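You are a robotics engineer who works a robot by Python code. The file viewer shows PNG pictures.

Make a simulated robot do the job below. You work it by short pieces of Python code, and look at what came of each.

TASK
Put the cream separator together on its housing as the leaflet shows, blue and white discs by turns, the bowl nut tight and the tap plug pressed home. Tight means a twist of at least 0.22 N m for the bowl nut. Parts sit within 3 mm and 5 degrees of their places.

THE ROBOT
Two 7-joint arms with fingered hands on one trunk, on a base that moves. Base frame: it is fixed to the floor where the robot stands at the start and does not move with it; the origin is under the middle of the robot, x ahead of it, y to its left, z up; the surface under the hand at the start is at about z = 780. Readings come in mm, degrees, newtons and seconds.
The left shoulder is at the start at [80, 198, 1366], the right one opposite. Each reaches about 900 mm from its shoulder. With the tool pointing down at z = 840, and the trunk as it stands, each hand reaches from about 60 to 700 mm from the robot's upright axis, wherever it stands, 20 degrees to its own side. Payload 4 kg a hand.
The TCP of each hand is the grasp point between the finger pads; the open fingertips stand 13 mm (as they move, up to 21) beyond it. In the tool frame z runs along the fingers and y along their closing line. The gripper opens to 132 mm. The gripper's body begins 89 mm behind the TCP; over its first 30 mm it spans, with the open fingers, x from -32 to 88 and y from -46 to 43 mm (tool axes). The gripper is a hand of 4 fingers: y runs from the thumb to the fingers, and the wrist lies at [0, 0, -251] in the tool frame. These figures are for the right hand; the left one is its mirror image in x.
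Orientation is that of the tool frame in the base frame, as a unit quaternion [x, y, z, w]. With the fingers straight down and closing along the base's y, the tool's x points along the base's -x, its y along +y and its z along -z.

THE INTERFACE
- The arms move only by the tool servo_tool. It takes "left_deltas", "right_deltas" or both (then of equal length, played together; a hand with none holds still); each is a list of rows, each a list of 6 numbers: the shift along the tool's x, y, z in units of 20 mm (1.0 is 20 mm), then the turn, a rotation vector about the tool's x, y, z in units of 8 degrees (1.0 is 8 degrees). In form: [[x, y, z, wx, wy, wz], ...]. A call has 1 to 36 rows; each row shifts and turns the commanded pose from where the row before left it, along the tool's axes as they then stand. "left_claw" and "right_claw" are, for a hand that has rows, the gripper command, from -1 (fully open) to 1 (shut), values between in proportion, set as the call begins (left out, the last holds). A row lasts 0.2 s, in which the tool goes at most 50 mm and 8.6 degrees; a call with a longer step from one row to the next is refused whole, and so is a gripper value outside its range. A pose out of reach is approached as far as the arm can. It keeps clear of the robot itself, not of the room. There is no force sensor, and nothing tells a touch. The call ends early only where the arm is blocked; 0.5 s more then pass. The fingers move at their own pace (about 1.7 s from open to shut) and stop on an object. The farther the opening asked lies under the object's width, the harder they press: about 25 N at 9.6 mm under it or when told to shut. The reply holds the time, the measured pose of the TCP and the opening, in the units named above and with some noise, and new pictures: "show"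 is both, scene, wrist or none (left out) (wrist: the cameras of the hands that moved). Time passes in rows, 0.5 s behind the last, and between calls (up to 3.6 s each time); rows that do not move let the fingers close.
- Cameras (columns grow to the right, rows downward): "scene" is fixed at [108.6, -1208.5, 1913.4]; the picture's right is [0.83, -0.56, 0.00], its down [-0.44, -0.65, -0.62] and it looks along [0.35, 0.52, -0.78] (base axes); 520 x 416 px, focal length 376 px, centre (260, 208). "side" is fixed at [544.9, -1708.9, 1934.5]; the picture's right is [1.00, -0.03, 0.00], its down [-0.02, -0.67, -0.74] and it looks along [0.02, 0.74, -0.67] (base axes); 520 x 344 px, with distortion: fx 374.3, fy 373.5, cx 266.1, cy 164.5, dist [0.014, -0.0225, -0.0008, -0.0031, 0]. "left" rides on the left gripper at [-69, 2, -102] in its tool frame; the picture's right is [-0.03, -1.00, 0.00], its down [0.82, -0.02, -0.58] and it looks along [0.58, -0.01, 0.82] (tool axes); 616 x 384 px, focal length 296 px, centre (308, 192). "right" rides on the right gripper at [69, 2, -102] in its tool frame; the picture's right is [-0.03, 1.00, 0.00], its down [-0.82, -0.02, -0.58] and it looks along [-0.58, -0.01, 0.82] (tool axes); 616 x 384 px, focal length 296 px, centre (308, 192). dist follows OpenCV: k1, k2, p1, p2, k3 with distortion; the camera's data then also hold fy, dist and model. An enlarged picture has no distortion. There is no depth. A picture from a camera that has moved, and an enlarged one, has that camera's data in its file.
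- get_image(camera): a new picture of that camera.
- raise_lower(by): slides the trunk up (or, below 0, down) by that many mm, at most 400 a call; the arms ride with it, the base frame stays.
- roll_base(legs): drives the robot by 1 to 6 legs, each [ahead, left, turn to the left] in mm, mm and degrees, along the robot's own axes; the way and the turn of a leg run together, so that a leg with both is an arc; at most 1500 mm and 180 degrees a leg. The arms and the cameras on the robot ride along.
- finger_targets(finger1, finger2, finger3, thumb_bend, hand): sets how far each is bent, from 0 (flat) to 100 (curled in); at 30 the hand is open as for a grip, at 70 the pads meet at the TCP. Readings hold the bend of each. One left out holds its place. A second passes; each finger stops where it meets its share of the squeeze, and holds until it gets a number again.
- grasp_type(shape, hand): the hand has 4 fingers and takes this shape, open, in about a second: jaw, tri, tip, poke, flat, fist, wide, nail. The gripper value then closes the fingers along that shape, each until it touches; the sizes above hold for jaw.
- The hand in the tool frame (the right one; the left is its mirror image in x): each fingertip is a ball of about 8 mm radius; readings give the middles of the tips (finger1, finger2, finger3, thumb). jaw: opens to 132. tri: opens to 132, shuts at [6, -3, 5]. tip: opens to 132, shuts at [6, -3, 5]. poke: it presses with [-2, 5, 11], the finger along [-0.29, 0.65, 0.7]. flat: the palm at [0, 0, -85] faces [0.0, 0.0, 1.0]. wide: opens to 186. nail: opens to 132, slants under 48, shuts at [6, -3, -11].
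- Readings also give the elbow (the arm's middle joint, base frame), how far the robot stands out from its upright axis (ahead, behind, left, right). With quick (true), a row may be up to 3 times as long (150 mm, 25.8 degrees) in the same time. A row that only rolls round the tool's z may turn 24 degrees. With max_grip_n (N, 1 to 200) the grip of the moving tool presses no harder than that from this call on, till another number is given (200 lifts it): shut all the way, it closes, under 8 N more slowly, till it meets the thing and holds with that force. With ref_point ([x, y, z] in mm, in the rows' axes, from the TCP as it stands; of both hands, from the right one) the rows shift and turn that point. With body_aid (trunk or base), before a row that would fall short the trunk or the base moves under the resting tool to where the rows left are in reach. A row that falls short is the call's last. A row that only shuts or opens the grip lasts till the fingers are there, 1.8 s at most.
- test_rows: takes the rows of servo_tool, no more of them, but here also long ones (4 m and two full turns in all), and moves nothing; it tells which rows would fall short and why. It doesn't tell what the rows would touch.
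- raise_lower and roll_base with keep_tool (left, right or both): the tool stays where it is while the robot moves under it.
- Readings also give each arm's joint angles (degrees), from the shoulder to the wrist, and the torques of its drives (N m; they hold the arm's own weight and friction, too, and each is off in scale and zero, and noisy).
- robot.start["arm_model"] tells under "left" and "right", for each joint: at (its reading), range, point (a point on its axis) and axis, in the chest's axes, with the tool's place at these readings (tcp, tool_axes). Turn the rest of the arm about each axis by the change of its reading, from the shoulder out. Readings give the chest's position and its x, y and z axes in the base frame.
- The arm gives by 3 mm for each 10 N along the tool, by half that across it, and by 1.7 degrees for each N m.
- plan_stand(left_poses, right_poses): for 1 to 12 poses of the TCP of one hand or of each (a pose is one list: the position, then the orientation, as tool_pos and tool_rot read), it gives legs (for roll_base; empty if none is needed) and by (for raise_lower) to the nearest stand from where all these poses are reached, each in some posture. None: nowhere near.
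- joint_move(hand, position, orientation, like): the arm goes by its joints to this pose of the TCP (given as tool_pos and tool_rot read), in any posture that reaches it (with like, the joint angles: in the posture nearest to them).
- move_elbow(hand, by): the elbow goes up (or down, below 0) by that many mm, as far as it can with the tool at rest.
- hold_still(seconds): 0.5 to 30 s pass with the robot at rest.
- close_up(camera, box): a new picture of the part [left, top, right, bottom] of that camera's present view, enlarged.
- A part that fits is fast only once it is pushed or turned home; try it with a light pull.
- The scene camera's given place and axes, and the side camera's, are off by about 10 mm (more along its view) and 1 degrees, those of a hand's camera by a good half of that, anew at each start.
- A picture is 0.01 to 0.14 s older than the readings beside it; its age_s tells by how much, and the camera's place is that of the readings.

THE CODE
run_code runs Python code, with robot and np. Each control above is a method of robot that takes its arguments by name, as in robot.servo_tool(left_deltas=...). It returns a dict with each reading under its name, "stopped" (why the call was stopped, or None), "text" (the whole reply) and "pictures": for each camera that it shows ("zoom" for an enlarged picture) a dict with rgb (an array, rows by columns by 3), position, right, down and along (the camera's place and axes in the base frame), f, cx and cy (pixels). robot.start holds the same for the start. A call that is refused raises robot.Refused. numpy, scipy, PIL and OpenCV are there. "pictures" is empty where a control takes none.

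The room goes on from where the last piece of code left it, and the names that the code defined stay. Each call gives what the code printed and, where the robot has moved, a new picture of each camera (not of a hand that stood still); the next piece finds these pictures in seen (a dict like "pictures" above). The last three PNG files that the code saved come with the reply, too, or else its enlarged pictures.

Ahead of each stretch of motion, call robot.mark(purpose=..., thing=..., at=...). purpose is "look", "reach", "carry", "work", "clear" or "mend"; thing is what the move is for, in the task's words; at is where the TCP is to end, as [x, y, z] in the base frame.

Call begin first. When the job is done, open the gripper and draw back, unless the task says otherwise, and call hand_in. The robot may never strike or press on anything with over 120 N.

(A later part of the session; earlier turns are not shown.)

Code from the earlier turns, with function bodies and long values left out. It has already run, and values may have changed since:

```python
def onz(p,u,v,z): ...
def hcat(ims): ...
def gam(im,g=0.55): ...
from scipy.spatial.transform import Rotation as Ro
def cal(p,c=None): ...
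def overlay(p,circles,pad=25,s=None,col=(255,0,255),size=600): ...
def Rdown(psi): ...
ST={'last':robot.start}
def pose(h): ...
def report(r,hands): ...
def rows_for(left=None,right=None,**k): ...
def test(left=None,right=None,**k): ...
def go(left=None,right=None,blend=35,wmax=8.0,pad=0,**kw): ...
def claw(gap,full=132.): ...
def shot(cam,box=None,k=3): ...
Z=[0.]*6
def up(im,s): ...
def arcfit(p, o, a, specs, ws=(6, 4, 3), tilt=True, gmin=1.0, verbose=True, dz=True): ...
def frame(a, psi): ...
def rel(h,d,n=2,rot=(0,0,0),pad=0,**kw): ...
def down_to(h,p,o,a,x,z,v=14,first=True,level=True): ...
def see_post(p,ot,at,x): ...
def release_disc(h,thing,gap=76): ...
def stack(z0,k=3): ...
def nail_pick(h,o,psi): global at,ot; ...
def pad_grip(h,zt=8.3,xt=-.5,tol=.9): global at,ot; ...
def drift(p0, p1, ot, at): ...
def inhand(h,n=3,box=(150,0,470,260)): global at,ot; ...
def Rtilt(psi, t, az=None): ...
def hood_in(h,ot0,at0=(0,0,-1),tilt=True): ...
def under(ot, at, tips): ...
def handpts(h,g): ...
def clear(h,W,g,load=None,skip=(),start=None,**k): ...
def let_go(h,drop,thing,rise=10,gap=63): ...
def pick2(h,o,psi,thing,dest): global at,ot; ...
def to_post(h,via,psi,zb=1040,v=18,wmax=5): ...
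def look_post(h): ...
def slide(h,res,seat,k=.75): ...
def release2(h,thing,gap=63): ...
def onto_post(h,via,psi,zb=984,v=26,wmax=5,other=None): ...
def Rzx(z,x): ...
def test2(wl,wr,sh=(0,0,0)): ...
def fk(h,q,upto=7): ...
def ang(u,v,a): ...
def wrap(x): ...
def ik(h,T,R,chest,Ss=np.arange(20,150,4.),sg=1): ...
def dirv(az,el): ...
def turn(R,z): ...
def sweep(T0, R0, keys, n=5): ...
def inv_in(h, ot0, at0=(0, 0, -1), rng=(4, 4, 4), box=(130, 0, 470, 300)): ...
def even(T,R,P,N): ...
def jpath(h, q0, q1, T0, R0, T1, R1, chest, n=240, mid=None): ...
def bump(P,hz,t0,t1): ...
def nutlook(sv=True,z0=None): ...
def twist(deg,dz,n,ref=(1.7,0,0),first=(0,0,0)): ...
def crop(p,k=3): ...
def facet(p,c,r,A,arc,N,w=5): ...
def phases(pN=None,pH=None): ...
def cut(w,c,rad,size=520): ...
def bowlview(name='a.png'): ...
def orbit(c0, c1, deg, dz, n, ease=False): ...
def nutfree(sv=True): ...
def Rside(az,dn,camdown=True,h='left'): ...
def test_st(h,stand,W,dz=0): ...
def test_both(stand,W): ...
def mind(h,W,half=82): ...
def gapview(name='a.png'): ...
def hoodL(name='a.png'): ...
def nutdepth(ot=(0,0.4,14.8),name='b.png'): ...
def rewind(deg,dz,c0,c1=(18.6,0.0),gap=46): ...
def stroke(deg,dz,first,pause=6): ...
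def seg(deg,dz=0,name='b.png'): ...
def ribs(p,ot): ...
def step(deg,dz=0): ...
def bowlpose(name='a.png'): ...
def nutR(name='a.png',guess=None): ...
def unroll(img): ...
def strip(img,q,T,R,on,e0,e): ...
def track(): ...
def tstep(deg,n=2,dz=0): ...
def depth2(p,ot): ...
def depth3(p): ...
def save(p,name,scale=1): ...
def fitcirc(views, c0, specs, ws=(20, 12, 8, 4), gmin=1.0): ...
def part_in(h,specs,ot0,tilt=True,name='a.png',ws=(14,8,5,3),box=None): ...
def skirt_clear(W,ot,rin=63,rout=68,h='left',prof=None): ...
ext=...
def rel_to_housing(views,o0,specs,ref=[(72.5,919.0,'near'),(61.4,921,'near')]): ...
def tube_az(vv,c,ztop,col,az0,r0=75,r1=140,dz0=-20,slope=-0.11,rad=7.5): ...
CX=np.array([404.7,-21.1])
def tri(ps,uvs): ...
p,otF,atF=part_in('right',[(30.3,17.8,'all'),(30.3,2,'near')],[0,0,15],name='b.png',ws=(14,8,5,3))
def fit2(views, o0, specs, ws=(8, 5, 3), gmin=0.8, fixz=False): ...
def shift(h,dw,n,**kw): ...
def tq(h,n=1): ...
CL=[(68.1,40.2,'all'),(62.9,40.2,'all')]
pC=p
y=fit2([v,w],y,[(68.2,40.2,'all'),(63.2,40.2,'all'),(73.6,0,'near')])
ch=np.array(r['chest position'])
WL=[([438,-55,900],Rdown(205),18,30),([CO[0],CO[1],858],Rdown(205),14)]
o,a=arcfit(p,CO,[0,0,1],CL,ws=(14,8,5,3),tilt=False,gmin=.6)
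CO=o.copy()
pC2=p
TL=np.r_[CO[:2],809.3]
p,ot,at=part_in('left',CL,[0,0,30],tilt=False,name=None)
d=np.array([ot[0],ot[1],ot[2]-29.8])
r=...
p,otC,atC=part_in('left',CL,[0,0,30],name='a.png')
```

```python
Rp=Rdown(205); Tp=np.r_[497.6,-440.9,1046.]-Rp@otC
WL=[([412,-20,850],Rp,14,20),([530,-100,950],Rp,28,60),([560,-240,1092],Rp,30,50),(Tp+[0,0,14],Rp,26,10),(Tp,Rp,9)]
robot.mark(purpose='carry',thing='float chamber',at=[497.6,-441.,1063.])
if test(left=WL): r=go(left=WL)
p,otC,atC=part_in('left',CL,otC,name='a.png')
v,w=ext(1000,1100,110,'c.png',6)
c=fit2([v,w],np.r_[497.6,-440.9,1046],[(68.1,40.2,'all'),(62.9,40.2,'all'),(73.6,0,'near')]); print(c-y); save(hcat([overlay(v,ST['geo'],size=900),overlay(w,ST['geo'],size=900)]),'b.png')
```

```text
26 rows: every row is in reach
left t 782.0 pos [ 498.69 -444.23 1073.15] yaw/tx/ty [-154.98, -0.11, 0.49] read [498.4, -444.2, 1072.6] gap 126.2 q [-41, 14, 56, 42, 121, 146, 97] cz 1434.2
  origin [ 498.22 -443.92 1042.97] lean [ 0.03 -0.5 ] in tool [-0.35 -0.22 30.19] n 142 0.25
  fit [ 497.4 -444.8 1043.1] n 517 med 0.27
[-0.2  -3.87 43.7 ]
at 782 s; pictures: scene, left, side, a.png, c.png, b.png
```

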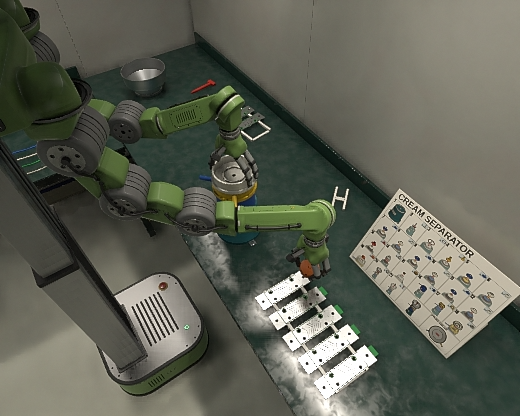

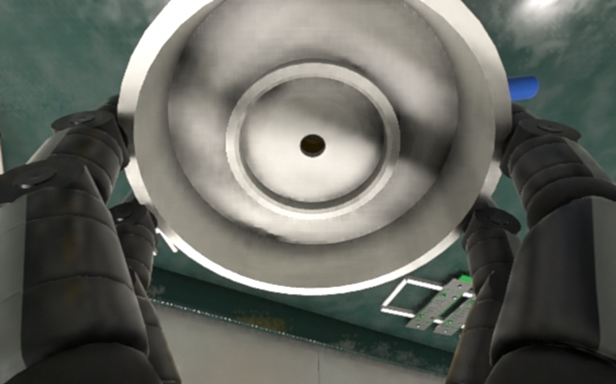

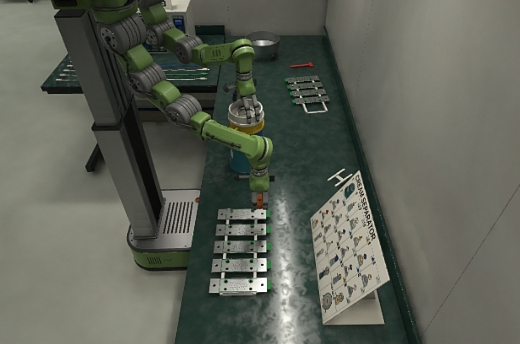

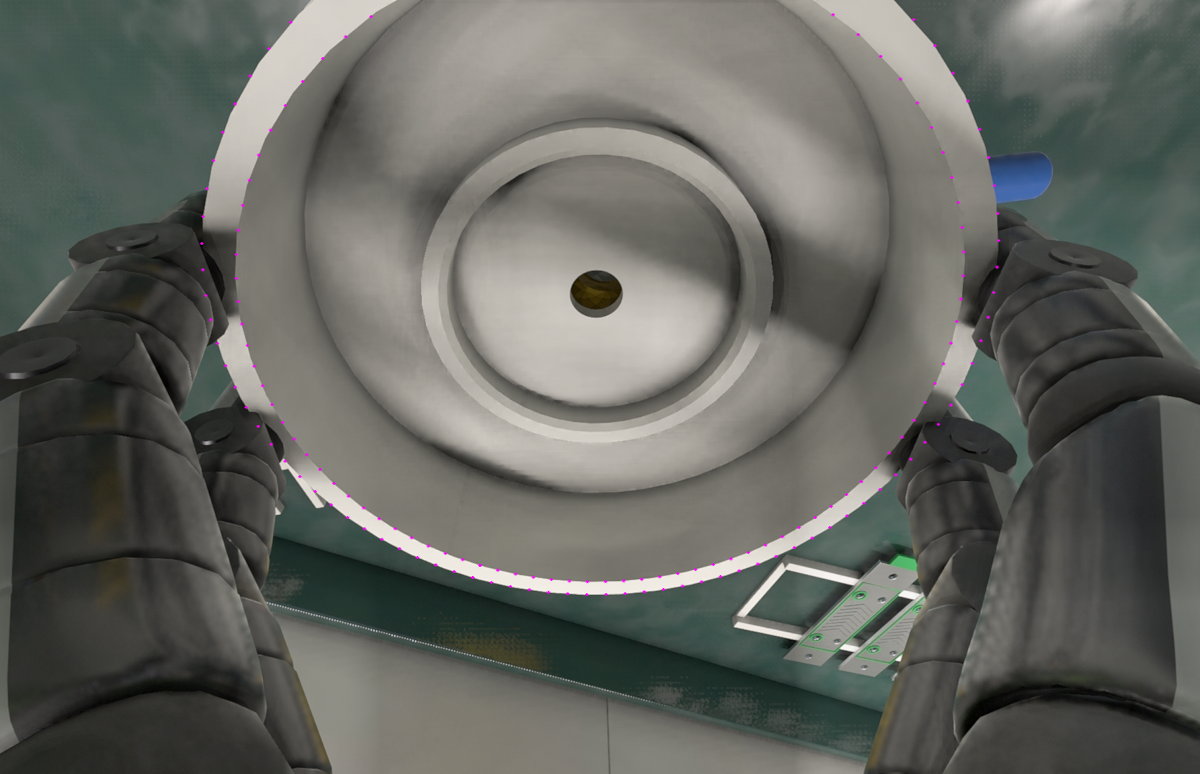

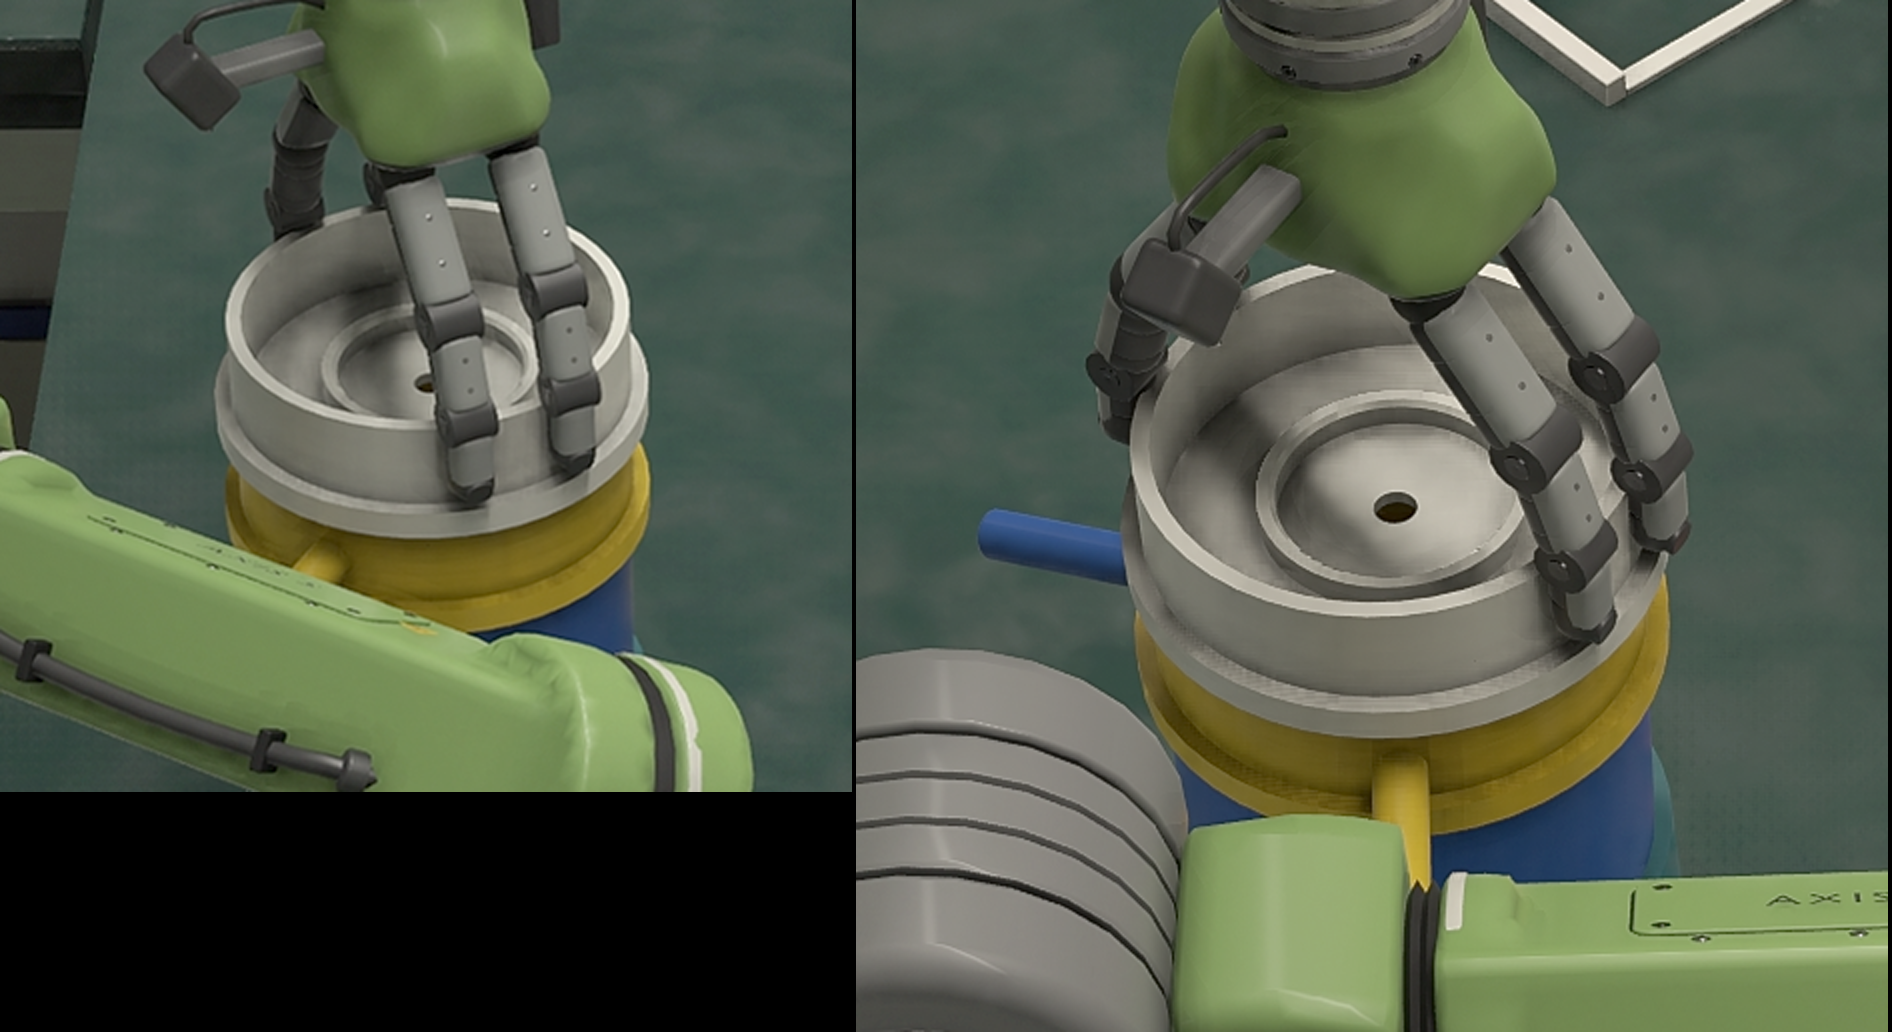

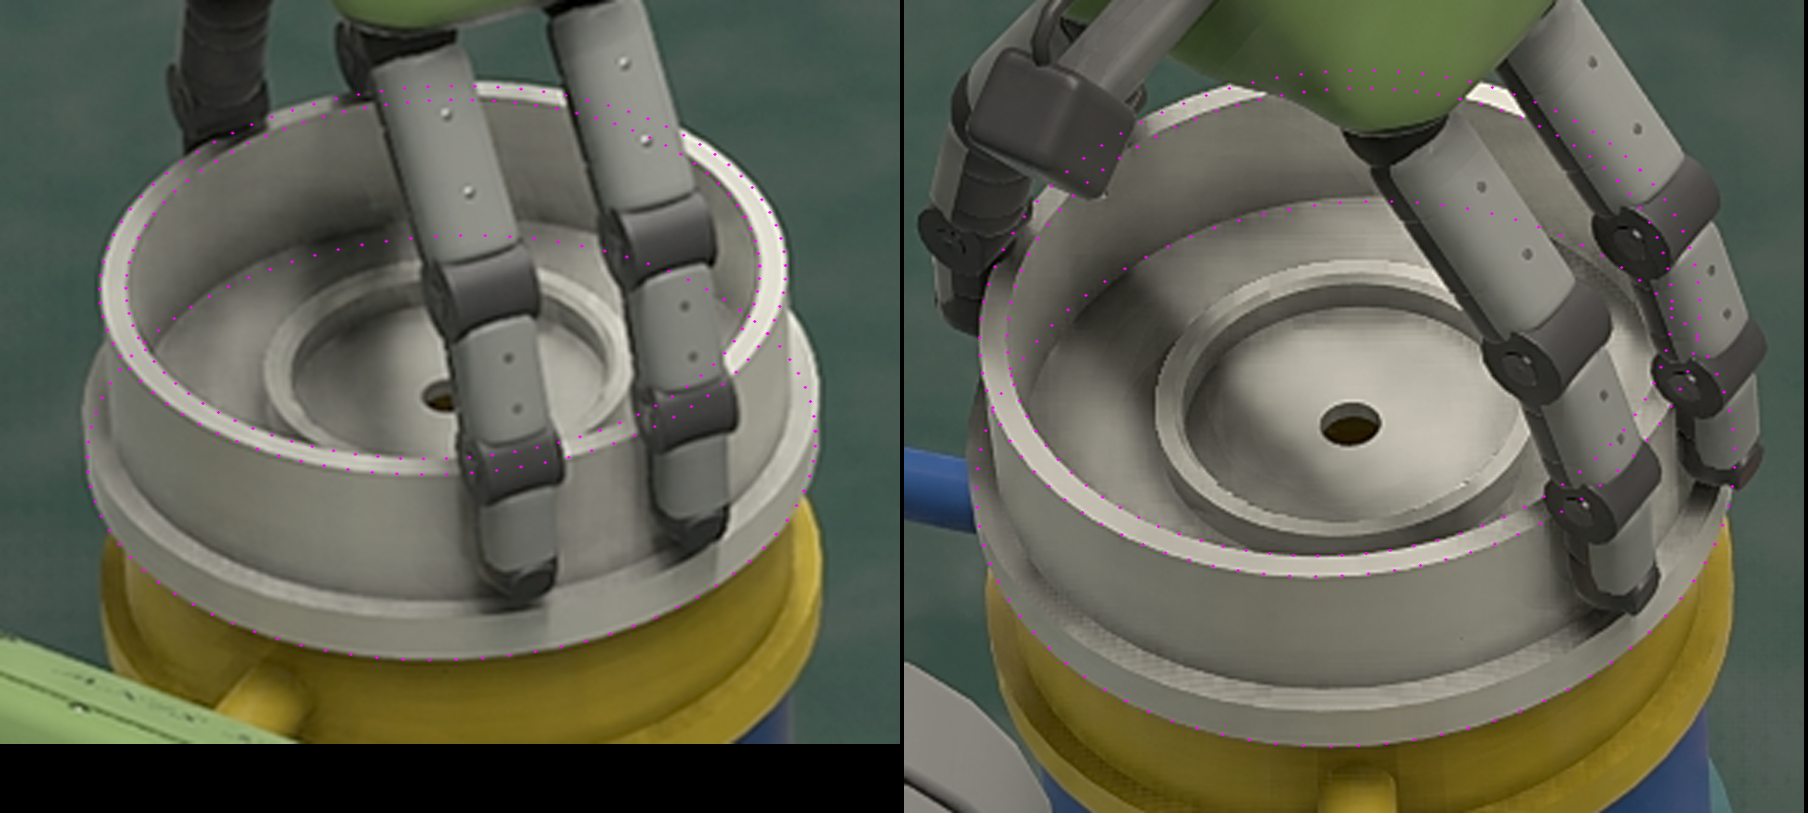

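```python
T,R=pose('left')
r=rel('left',R.T@np.array([0,3.7,-0.5]),1,rot=R.T@np.array([-0.4,0,0])); report(r,['left'])
v,w=ext(1000,1100,110,'c.png',6); CS=[(68.1,40.2,'all'),(62.9,40.2,'all'),(73.6,0,'near')]
c=fit2([v,w],c+[0,3.7,-.5],CS); e=c-y; print(e)
if np.linalg.norm(e[:2])<1.5:
    t0=tq('left'); r=shift('left',[-e[0],-e[1],-(c[2]-(y[2]+34))-0.8],4); print(tq('left')-t0)
    v,w=ext(1000,1100,110,'c.png',6); c=fit2([v,w],y+[0,0,34],CS); print(c-y)
p,otC,atC=part_in('left',CL,otC,name=None)
```

```text
left t 783.4 pos [ 497.8  -440.5  1071.83] yaw/tx/ty [-155.0, -0.05, -0.21] read [497.7, -441.3, 1071.9] gap 126.3 q [-40, 12, 57, 43, 122, 146, 97] cz 1434.2
  fit [ 496.7 -440.9 1042.4] n 515 med 0.35
[-0.96  0.01 43.07]
left t 784.7 pos [ 498.   -440.44 1063.87] yaw/tx/ty [-154.94, -0.03, 0.01] read [498.0, -441.4, 1062.8] gap 126.3 q [-40, 13, 55, 44, 123, 144, 98] cz 1434.3
[-0.23 -0.78 -0.85 -0.9   0.04  0.03 -0.1 ]
  fit [ 497.1 -441.9 1033.8] n 512 med 0.3
[-0.53 -0.97 34.45]
  origin [ 497.65 -440.63 1033.68] lean [0.02 0.06] in tool [-0.38  0.04 30.19] n 143 0.26
at 785 s; pictures: scene, left, side, c.png
```

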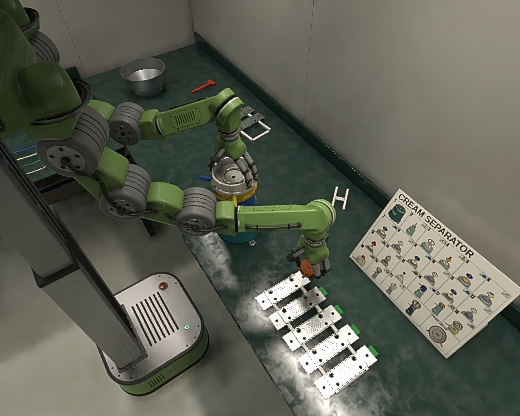

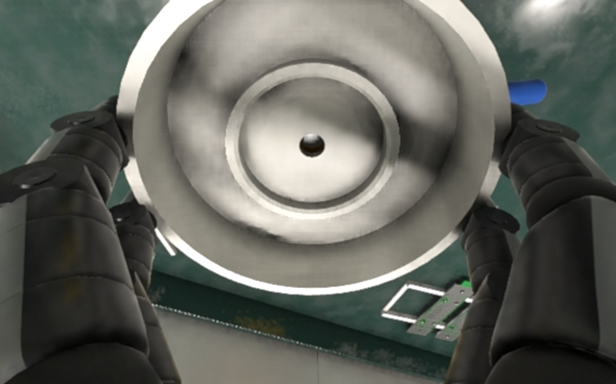

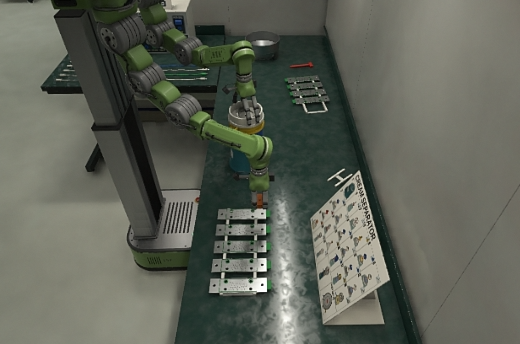

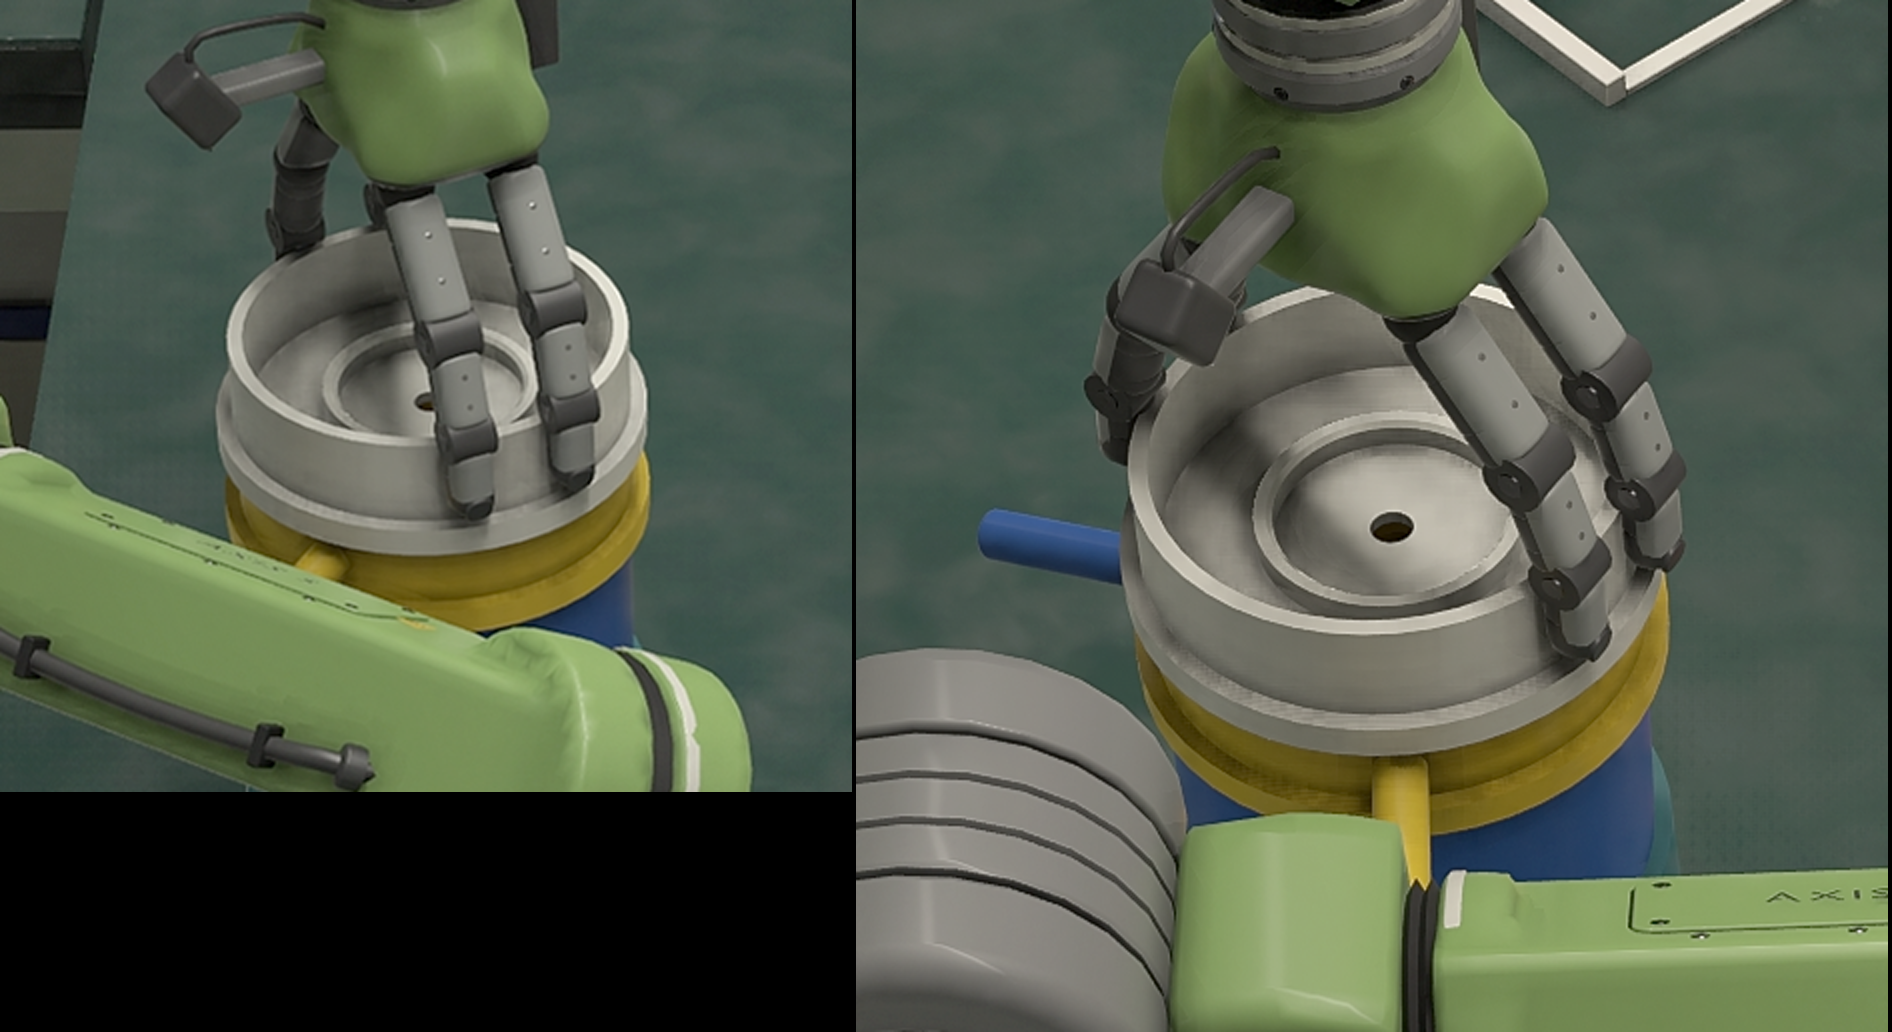

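```python
CZ=c[2]+40.2
a=shot('side',[20,0,300,280],4); b_=shot('scene',[0,40,260,416],3)
save(gam(a['rgb'],.6),'a.png',1.2); save(gam(b_['rgb'],.6),'b.png',1.2)
print(robot.start['pictures'].keys())
s0=robot.start['pictures']; save(hcat([up(gam(s0['side']['rgb'],.6),2),up(gam(s0['scene']['rgb'],.6),2)]),'c.png')
```

```text
dict_keys(['scene', 'right', 'left', 'side'])
at 785 s; pictures: a.png, b.png, c.png
```

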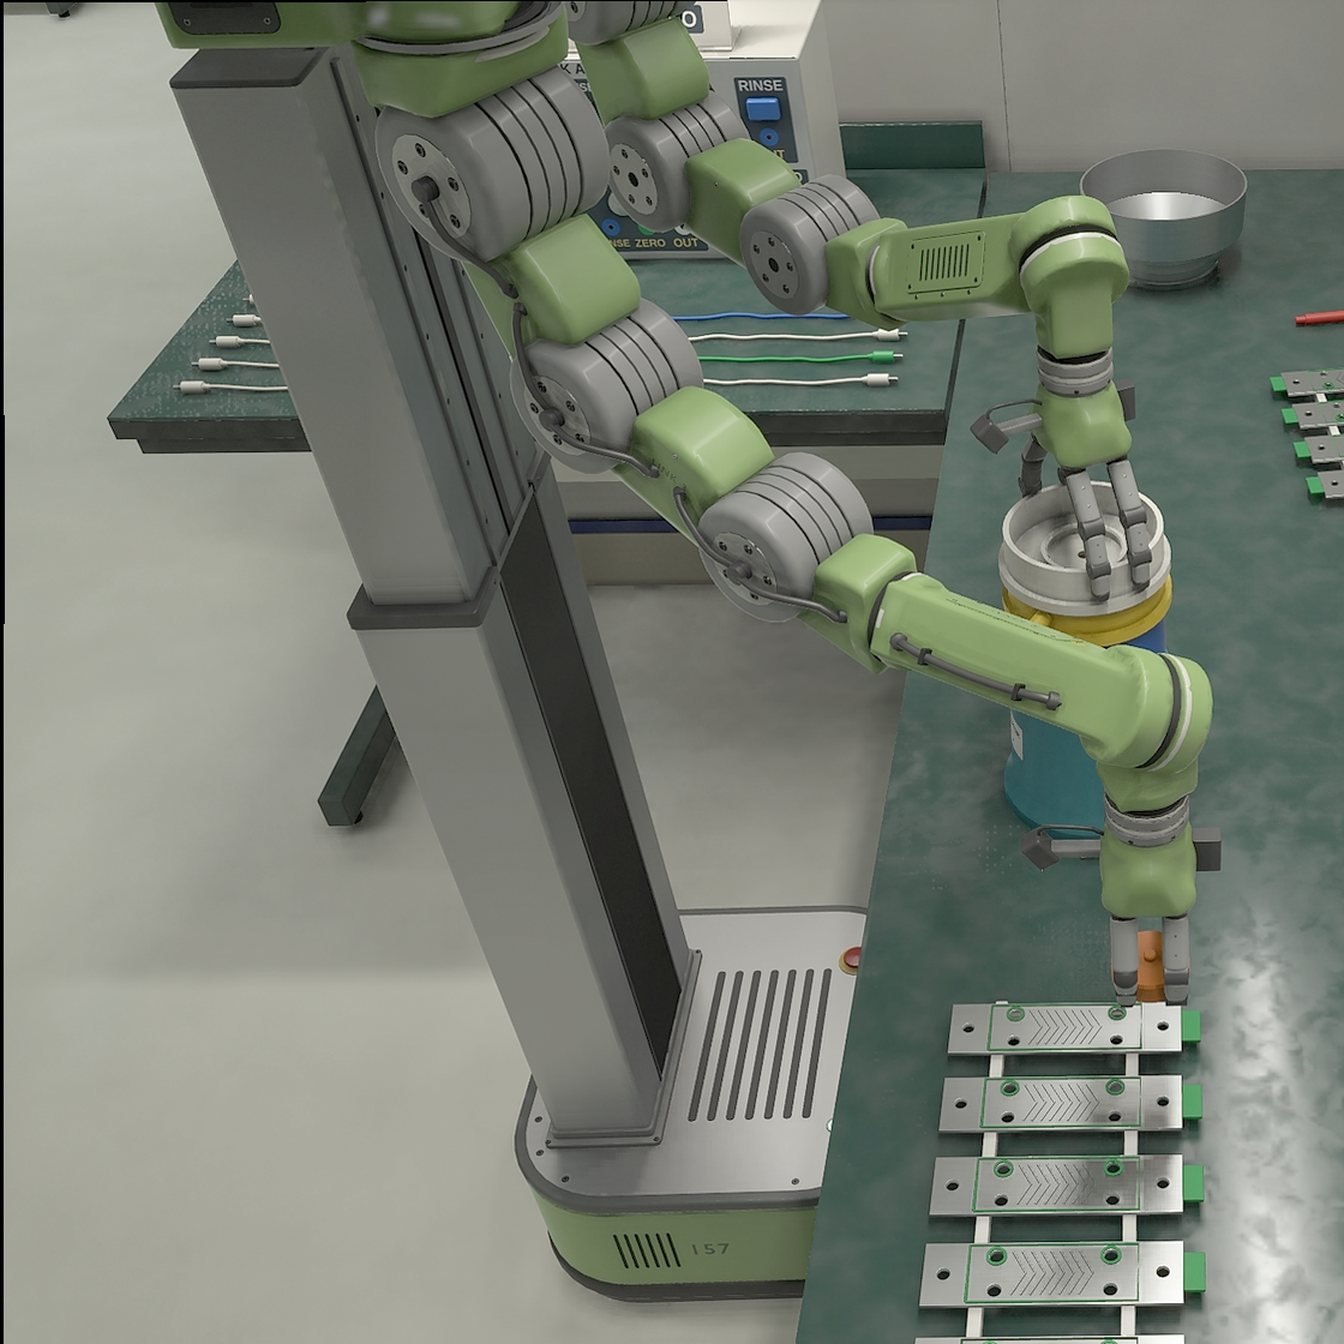

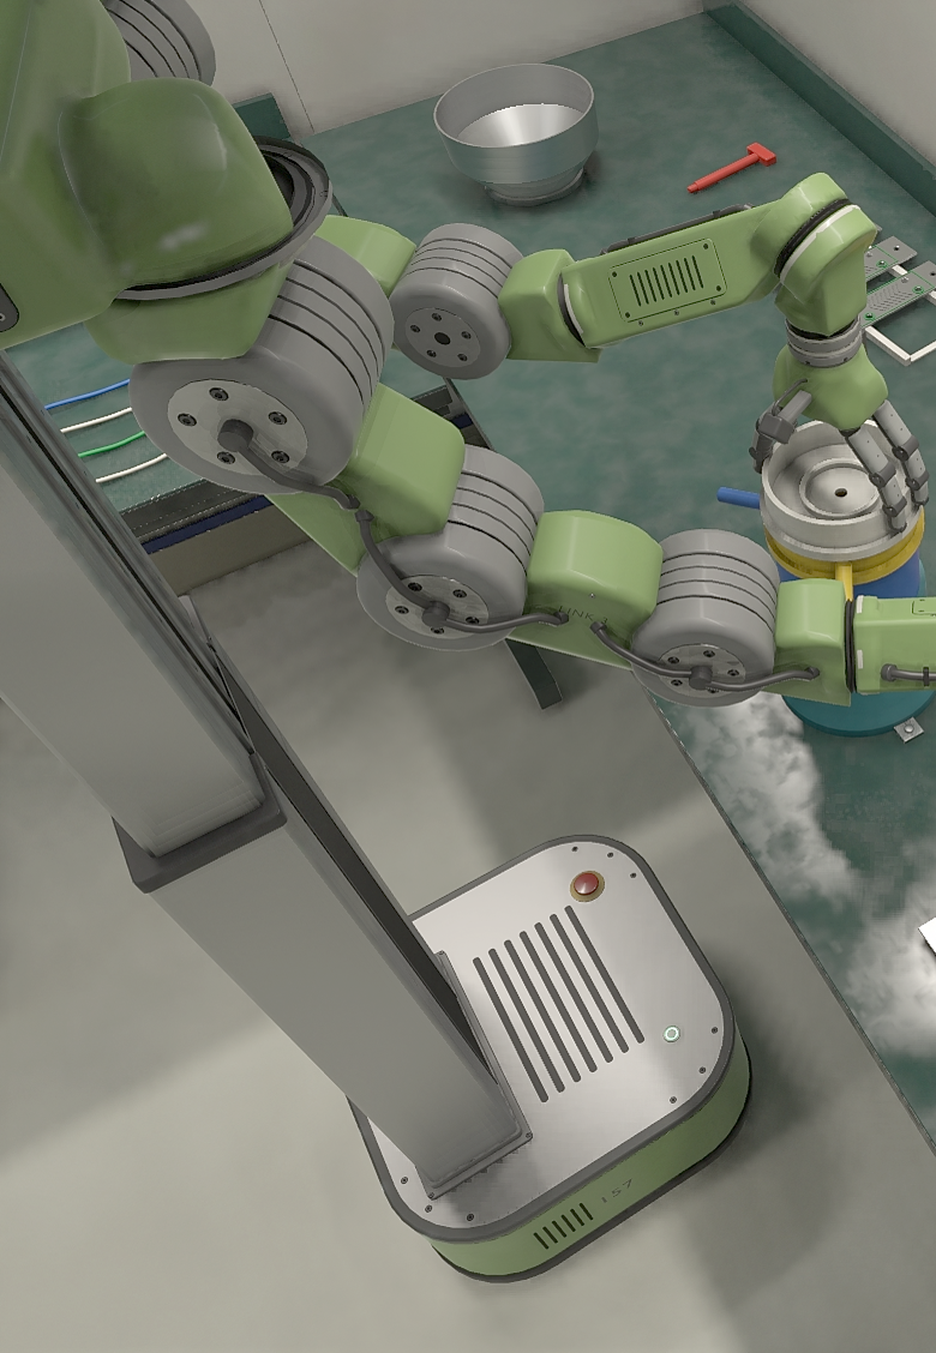

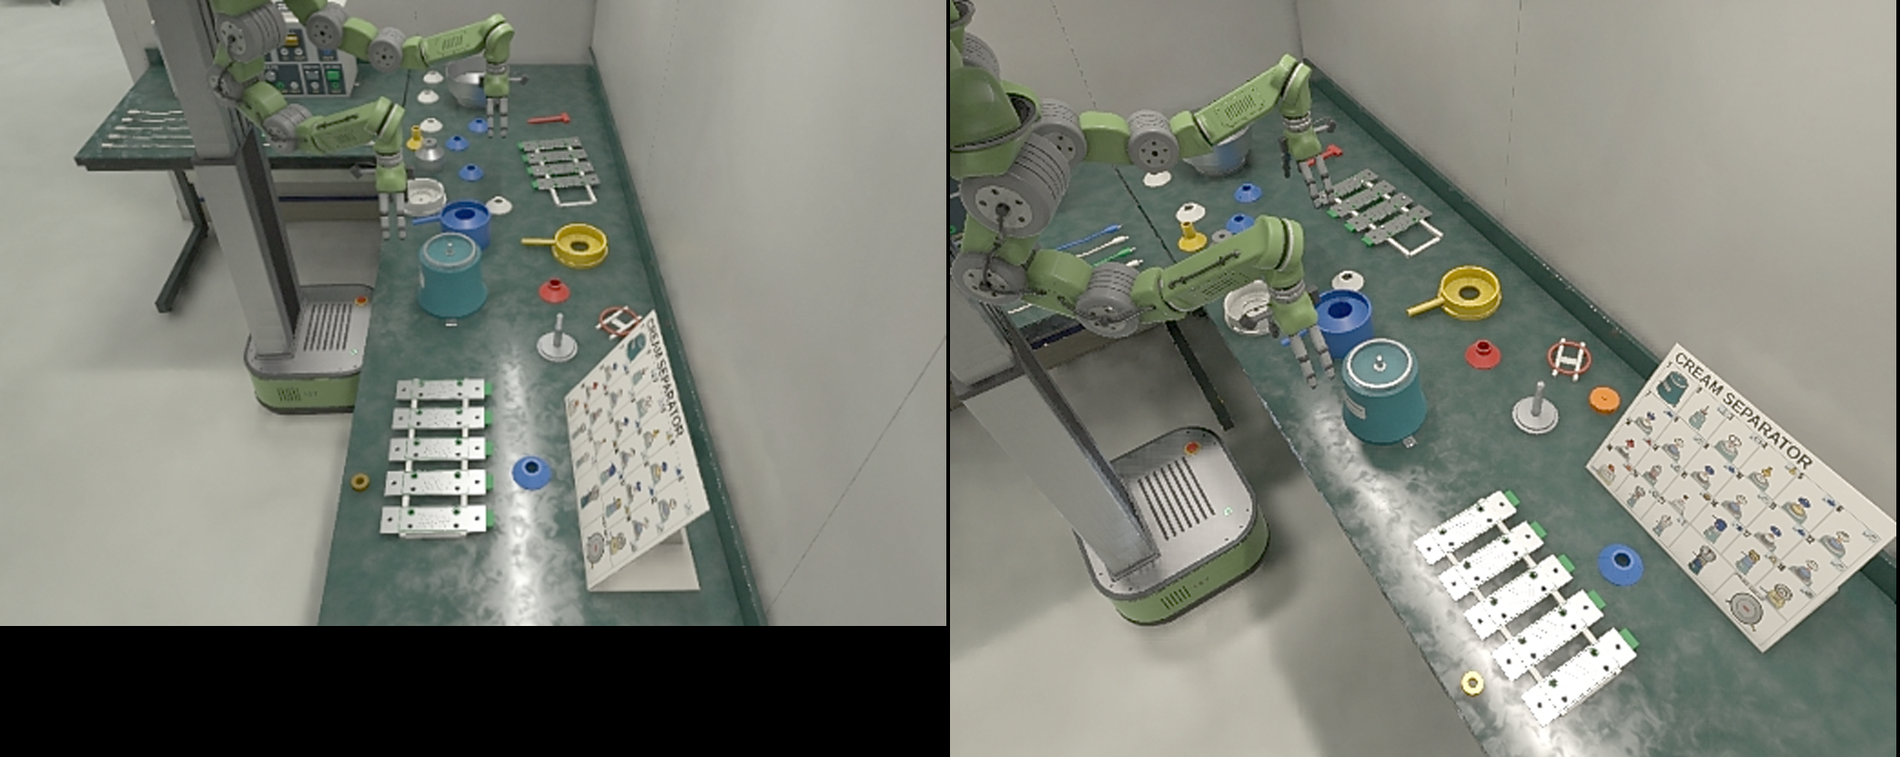

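```python
qa,qb=cal(a),cal(b_)
f=lambda q,u,v,z,s=1.2: np.round(onz(q,u/s,v/s,z))
print('side bench front edge',f(qa,108,418,779),f(qa,945,412,779))
print('main bench edge',f(qa,945,418,779),f(qa,797,1340,779))
print('left foot tip',f(qa,320,800,60),f(qa,345,803,60),f(qa,340,826,0))
print('right foot tip',f(qb,543,710,20),f(qb,562,700,20),f(qb,543,710,50),f(qb,510,640,60))
print('base top corners',[f(qb,u,v,260).tolist() for u,v in [(585,838),(640,868),(725,990),(720,1075),(600,1170),(470,1240),(400,1210),(470,880)]])
print('column foot',[f(qb,u,v,260).tolist() for u,v in [(440,953),(530,1137),(432,1198)]])
print('column collar',[f(qb,u,v,850).tolist() for u,v in [(255,752),(285,815),(140,890),(113,820)]])
print(ST['last']['robot x, y, heading'],ST['last']['stands out'])
print(tri([qa,qb],[(550/1.2,1146/1.2),(432/1.2,1198/1.2)]),tri([qa,qb],[(662/1.2,1143/1.2),(530/1.2,1137/1.2)]),tri([qa,qb],[(700/1.2,950/1.2),(440/1.2,953/1.2)]))
print(tri([qa,qb],[(350/1.2,622/1.2),(135/1.2,882/1.2)]),tri([qa,qb],[(478/1.2,620/1.2),(283/1.2,808/1.2)]))
save(seen['scene'],'a.png')
```

```text
side bench front edge [-731.  279.  779.] [308. 246. 779.]
main bench edge [309. 232. 779.] [  283. -1027.   779.]
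left foot tip [-731.  355.   60.] [-690.  346.   60.] [-721.  359.    0.]
right foot tip [267. 314.  20.] [302. 315.  20.] [264. 290.  50.] [277. 457.  60.]
base top corners [[204.0, -118.0, 260.0], [246.0, -205.0, 260.0], [258.0, -429.0, 260.0], [199.0, -524.0, 260.0], [27.0, -543.0, 260.0], [-131.0, -528.0, 260.0], [-186.0, -450.0, 260.0], [45.0, -87.0, 260.0]]
column foot [[-28.0, -167.0, 260.0], [-26.0, -459.0, 260.0], [-150.0, -459.0, 260.0]]
column collar [[-53.0, -239.0, 850.0], [-51.0, -325.0, 850.0], [-181.0, -328.0, 850.0], [-184.0, -238.0, 850.0]]
[32.4, -310.6, -0.1] [572.0, 275.0, 291.0, 548.0]
[-152.6  -451.58  244.75] [ -27.26 -447.88  237.72] [ -28.11 -160.1   251.24]
[-147.8  -434.21  988.07] [ -32.6  -439.78  992.5 ]
at 785 s; pictures: a.png
```

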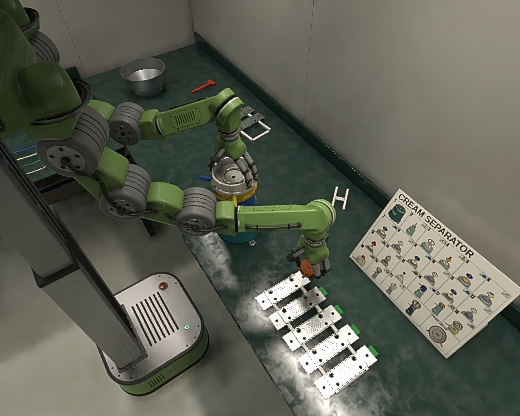

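```python
def Rfwd(h,head,tilt,cam_rear=True):
    # hand pointing down, tilted forward (azimuth head) by tilt; closing line across
    psi=head+((180 if h=='left' else 0) if cam_rear else (0 if h=='left' else 180))
    ax=np.array([-np.sin(np.radians(head)),np.cos(np.radians(head)),0])
    return Ro.from_rotvec(-ax*np.radians(tilt)).as_matrix()@Rdown(psi)
print(Rfwd('left',0,30).round(2),Rfwd('right',0,30).round(2))
T,R=pose('left'); TR,RR=pose('right')
WL=[(np.r_[T[:2],1122.],Rdown(205),18,20),([590,-150,1110],Rfwd('left',0,30),30)]
Tf=np.r_[c[:2],1100.]
WR=[([545,-730,1000],Rdown(0),22,60),([530,-620,1112],Rdown(0),24,50),(Tf+[0,0,10],Rdown(0),22,8),(Tf,Rdown(0),10)]
rows,N=rows_for(WL,WR,blend=35,wmax=8.0)
def trace(h,rows):
    p,R=pose(h); P=[p];Rr=[R]
    for x in rows:
        P.append(P[-1]+Rr[-1]@(np.array(x[:3])*20)); Rr.append(Rr[-1]@Ro.from_rotvec(np.radians(np.array(x[3:])*8)).as_matrix())
    return np.array(P),Rr
PL,_=trace('left',rows['left_deltas']); PR,_=trace('right',rows['right_deltas'])
print(N,np.round(np.linalg.norm((PL-PR)[:,:2],axis=1)))
print(test(left=WL,right=WR))
save(seen['scene'],'a.png')
```

```text
[[ 0.87 -0.    0.5 ]
 [-0.   -1.    0.  ]
 [ 0.5  -0.   -0.87]] [[-0.87  0.    0.5 ]
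 [ 0.    1.    0.  ]
 [-0.5   0.   -0.87]]
21 [354. 345. 333. 323. 330. 344. 357. 369. 380. 392. 404. 414. 423. 431. 426. 405. 385. 364. 344. 325. 308. 306.]
21 rows: every row is in reach
True
at 785 s; pictures: scene, side, a.png
```

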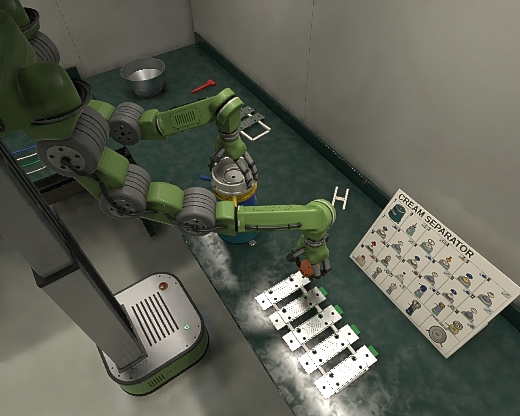

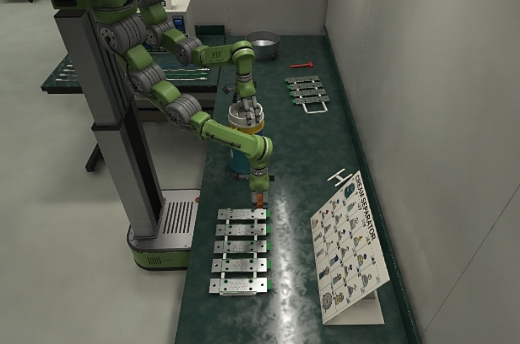

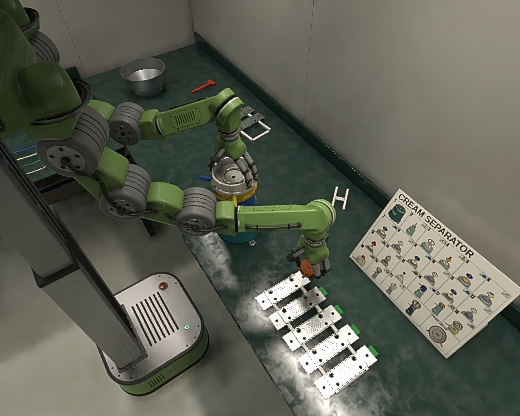

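```python
for tilt in (20,30,40):
    out=[]
    for h,s in (('left',1),('right',-1)):
        R_=Rfwd(h,0,tilt)
        for cz in (1430,1340,1260):
            m=ik(h,np.array([765,110.*s,878]),R_,np.array([0,0,cz])); out.append(('pick',h[0],cz,round(float(m[0]),1)))
    print(tilt,out)
    for d in (560,600,640,680,720):
        o=[]
        for h,s in (('left',1),('right',-1)):
            for z in (1165,1195):
                m=ik(h,np.array([d,110.*s,z]),Rfwd(h,0,tilt),np.array([0,0,1432.])); o.append(round(float(m[0]),1))
        print('   place',d,o,np.round(m[1]).tolist())
save(seen['scene'],'a.png')
```

```text
Traceback (most recent call last):
  File "code302", line 6, in <module>
    m=ik(h,np.array([765,110.*s,878]),R_,np.array([0,0,cz])); out.append(('pick',h[0],cz,round(float(m[0]),1)))
                                                                                                     ~^^^
TypeError: 'NoneType' object is not subscriptable
at 785 s; pictures: none, as the robot has not moved
```

```python
mg=lambda m: None if m is None else round(float(m[0]),1)
for tilt in (20,30,40):
    out=[]
    for h,s in (('left',1),('right',-1)):
        R_=Rfwd(h,0,tilt)
        for cz in (1430,1340,1260):
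            m=ik(h,np.array([765,110.*s,878]),R_,np.array([0,0,cz])); out.append((h[0],cz,mg(m)))
    print(tilt,'pick',out)
    for d in (560,600,640,680,720):
        o=[]
        for h,s in (('left',1),('right',-1)):
            for z in (1165,1195):
                m=ik(h,np.array([d,110.*s,z]),Rfwd(h,0,tilt),np.array([0,0,1432.])); o.append(mg(m))
        print('   place',d,o,None if m is None else np.round(m[1]).tolist())
save(seen['scene'],'a.png')
```

```text
20 pick [('l', 1430, None), ('l', 1340, None), ('l', 1260, 14.0), ('r', 1430, None), ('r', 1340, None), ('r', 1260, 13.8)]
   place 560 [17.2, 16.3, 17.1, 16.1] [-12.0, -5.0, 79.0, 58.0, 116.0, 147.0, 40.0]
   place 600 [24.9, 19.5, 25.0, 19.3] [-11.0, 4.0, 76.0, 48.0, 123.0, 139.0, 46.0]
   place 640 [32.3, 25.2, 32.3, 25.1] [-10.0, 18.0, 59.0, 51.0, 123.0, 139.0, 45.0]
   place 680 [32.4, 32.4, 32.4, 32.4] [-9.0, 29.0, 51.0, 45.0, 129.0, 132.0, 50.0]
   place 720 [31.0, 32.4, 30.8, 32.4] [-9.0, 46.0, 22.0, 55.0, 129.0, 132.0, 50.0]
30 pick [('l', 1430, None), ('l', 1340, 8.1), ('l', 1260, 14.7), ('r', 1430, None), ('r', 1340, 7.9), ('r', 1260, 14.5)]
   place 560 [28.1, 22.9, 28.2, 22.7] [-14.0, -12.0, 72.0, 75.0, 122.0, 136.0, 49.0]
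   place 600 [35.3, 28.3, 35.3, 28.4] [-12.0, 2.0, 60.0, 74.0, 123.0, 136.0, 48.0]
   place 640 [35.4, 35.4, 35.5, 35.5] [-11.0, 9.0, 58.0, 65.0, 128.0, 129.0, 52.0]
   place 680 [35.4, 35.4, 35.2, 35.2] [-10.0, 24.0, 38.0, 69.0, 129.0, 128.0, 52.0]
   place 720 [29.5, 31.0, 30.1, 30.8] [-9.0, 35.0, 29.0, 64.0, 133.0, 122.0, 56.0]
40 pick [('l', 1430, 5.9), ('l', 1340, 8.4), ('l', 1260, 12.2), ('r', 1430, 5.5), ('r', 1340, 8.1), ('r', 1260, 12.0)]
   place 560 [38.0, 37.6, 38.1, 37.5] [-15.0, -12.0, 58.0, 95.0, 126.0, 126.0, 55.0]
   place 600 [37.2, 37.2, 36.9, 36.9] [-13.0, 0.0, 46.0, 93.0, 127.0, 126.0, 55.0]
   place 640 [32.5, 36.3, 32.3, 36.0] [-12.0, 15.0, 29.0, 95.0, 128.0, 125.0, 54.0]
   place 680 [28.5, 31.7, 28.3, 31.5] [-11.0, 22.0, 26.0, 88.0, 133.0, 119.0, 57.0]
   place 720 [25.0, 27.9, 24.8, 27.6] [-10.0, 31.0, 19.0, 82.0, 136.0, 113.0, 60.0]
at 785 s; pictures: a.png
```

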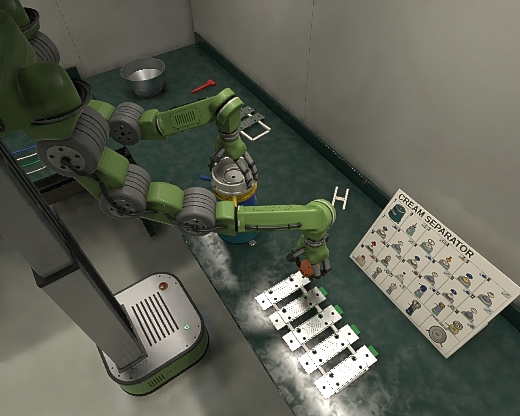

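```python
T,R=pose('left')
robot.mark(purpose='clear',thing='float chamber',at=[float(T[0]),float(T[1]),1122.])
r=robot.servo_tool(left_deltas=[Z]*3,left_claw=claw(160,186)); report(r,['left'])
WL=[(np.r_[T[:2],1122.],Rdown(205),18,20),([610,-160,1110],Rfwd('left',0,25),30)]
robot.mark(purpose='carry',thing='float',at=[float(c[0]),float(c[1]),1067.])
r=go(left=WL,right=WR)
v,w=ext(1030,1110,110,'c.png',6)
p,otF,atF=part_in('right',[(30.3,17.8,'all'),(30.3,2,'near')],otF,name=None,ws=(14,8,5,3)); T,R=p['tool']; of=T+R@otF; g=ST['geo']
o,a_=arcfit(p,c,[0,0,1],[(68.1,40.2,'all'),(62.9,40.2,'all'),(37,17,'near')],ws=(14,8,5,3),tilt=False,gmin=.6); print('chamber-float',o-of)
save(overlay(p,g+ST['geo'],pad=100,size=1200),'a.png')
```

```text
left t 787.0 pos [ 497.55 -440.68 1062.52] yaw/tx/ty [-154.95, 0.16, -0.28] read [498.2, -441.4, 1062.4] gap 160.2 q [-40, 13, 55, 44, 123, 144, 98] cz 1434.2
left t 792.6 pos [ 611.44 -161.7  1112.75] yaw/tx/ty [179.78, 24.9, 0.25] read [611.3, -161.5, 1111.5] gap 160.2 q [-7, -16, 75, 62, 137, 118, 56] cz 1432.8
right t 792.6 pos [ 494.73 -439.77 1097.82] yaw/tx/ty [0.03, 0.02, 0.05] read [495.9, -438.7, 1100.7] gap 44.3 q [-10, -24, 89, 52, 108, 161, 29] cz 1432.8
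  origin [ 495.24 -440.03 1082.98] lean [ 0.07 -0.4 ] in tool [-0.51 -0.28 14.83] n 139 0.24
  origin [ 495.78 -441.74 1032.51] lean [ 0. -0.] n 152 med 0.34
chamber-float [  0.54  -1.71 -50.47]
at 793 s; pictures: scene, right, left, side, c.png, a.png
```

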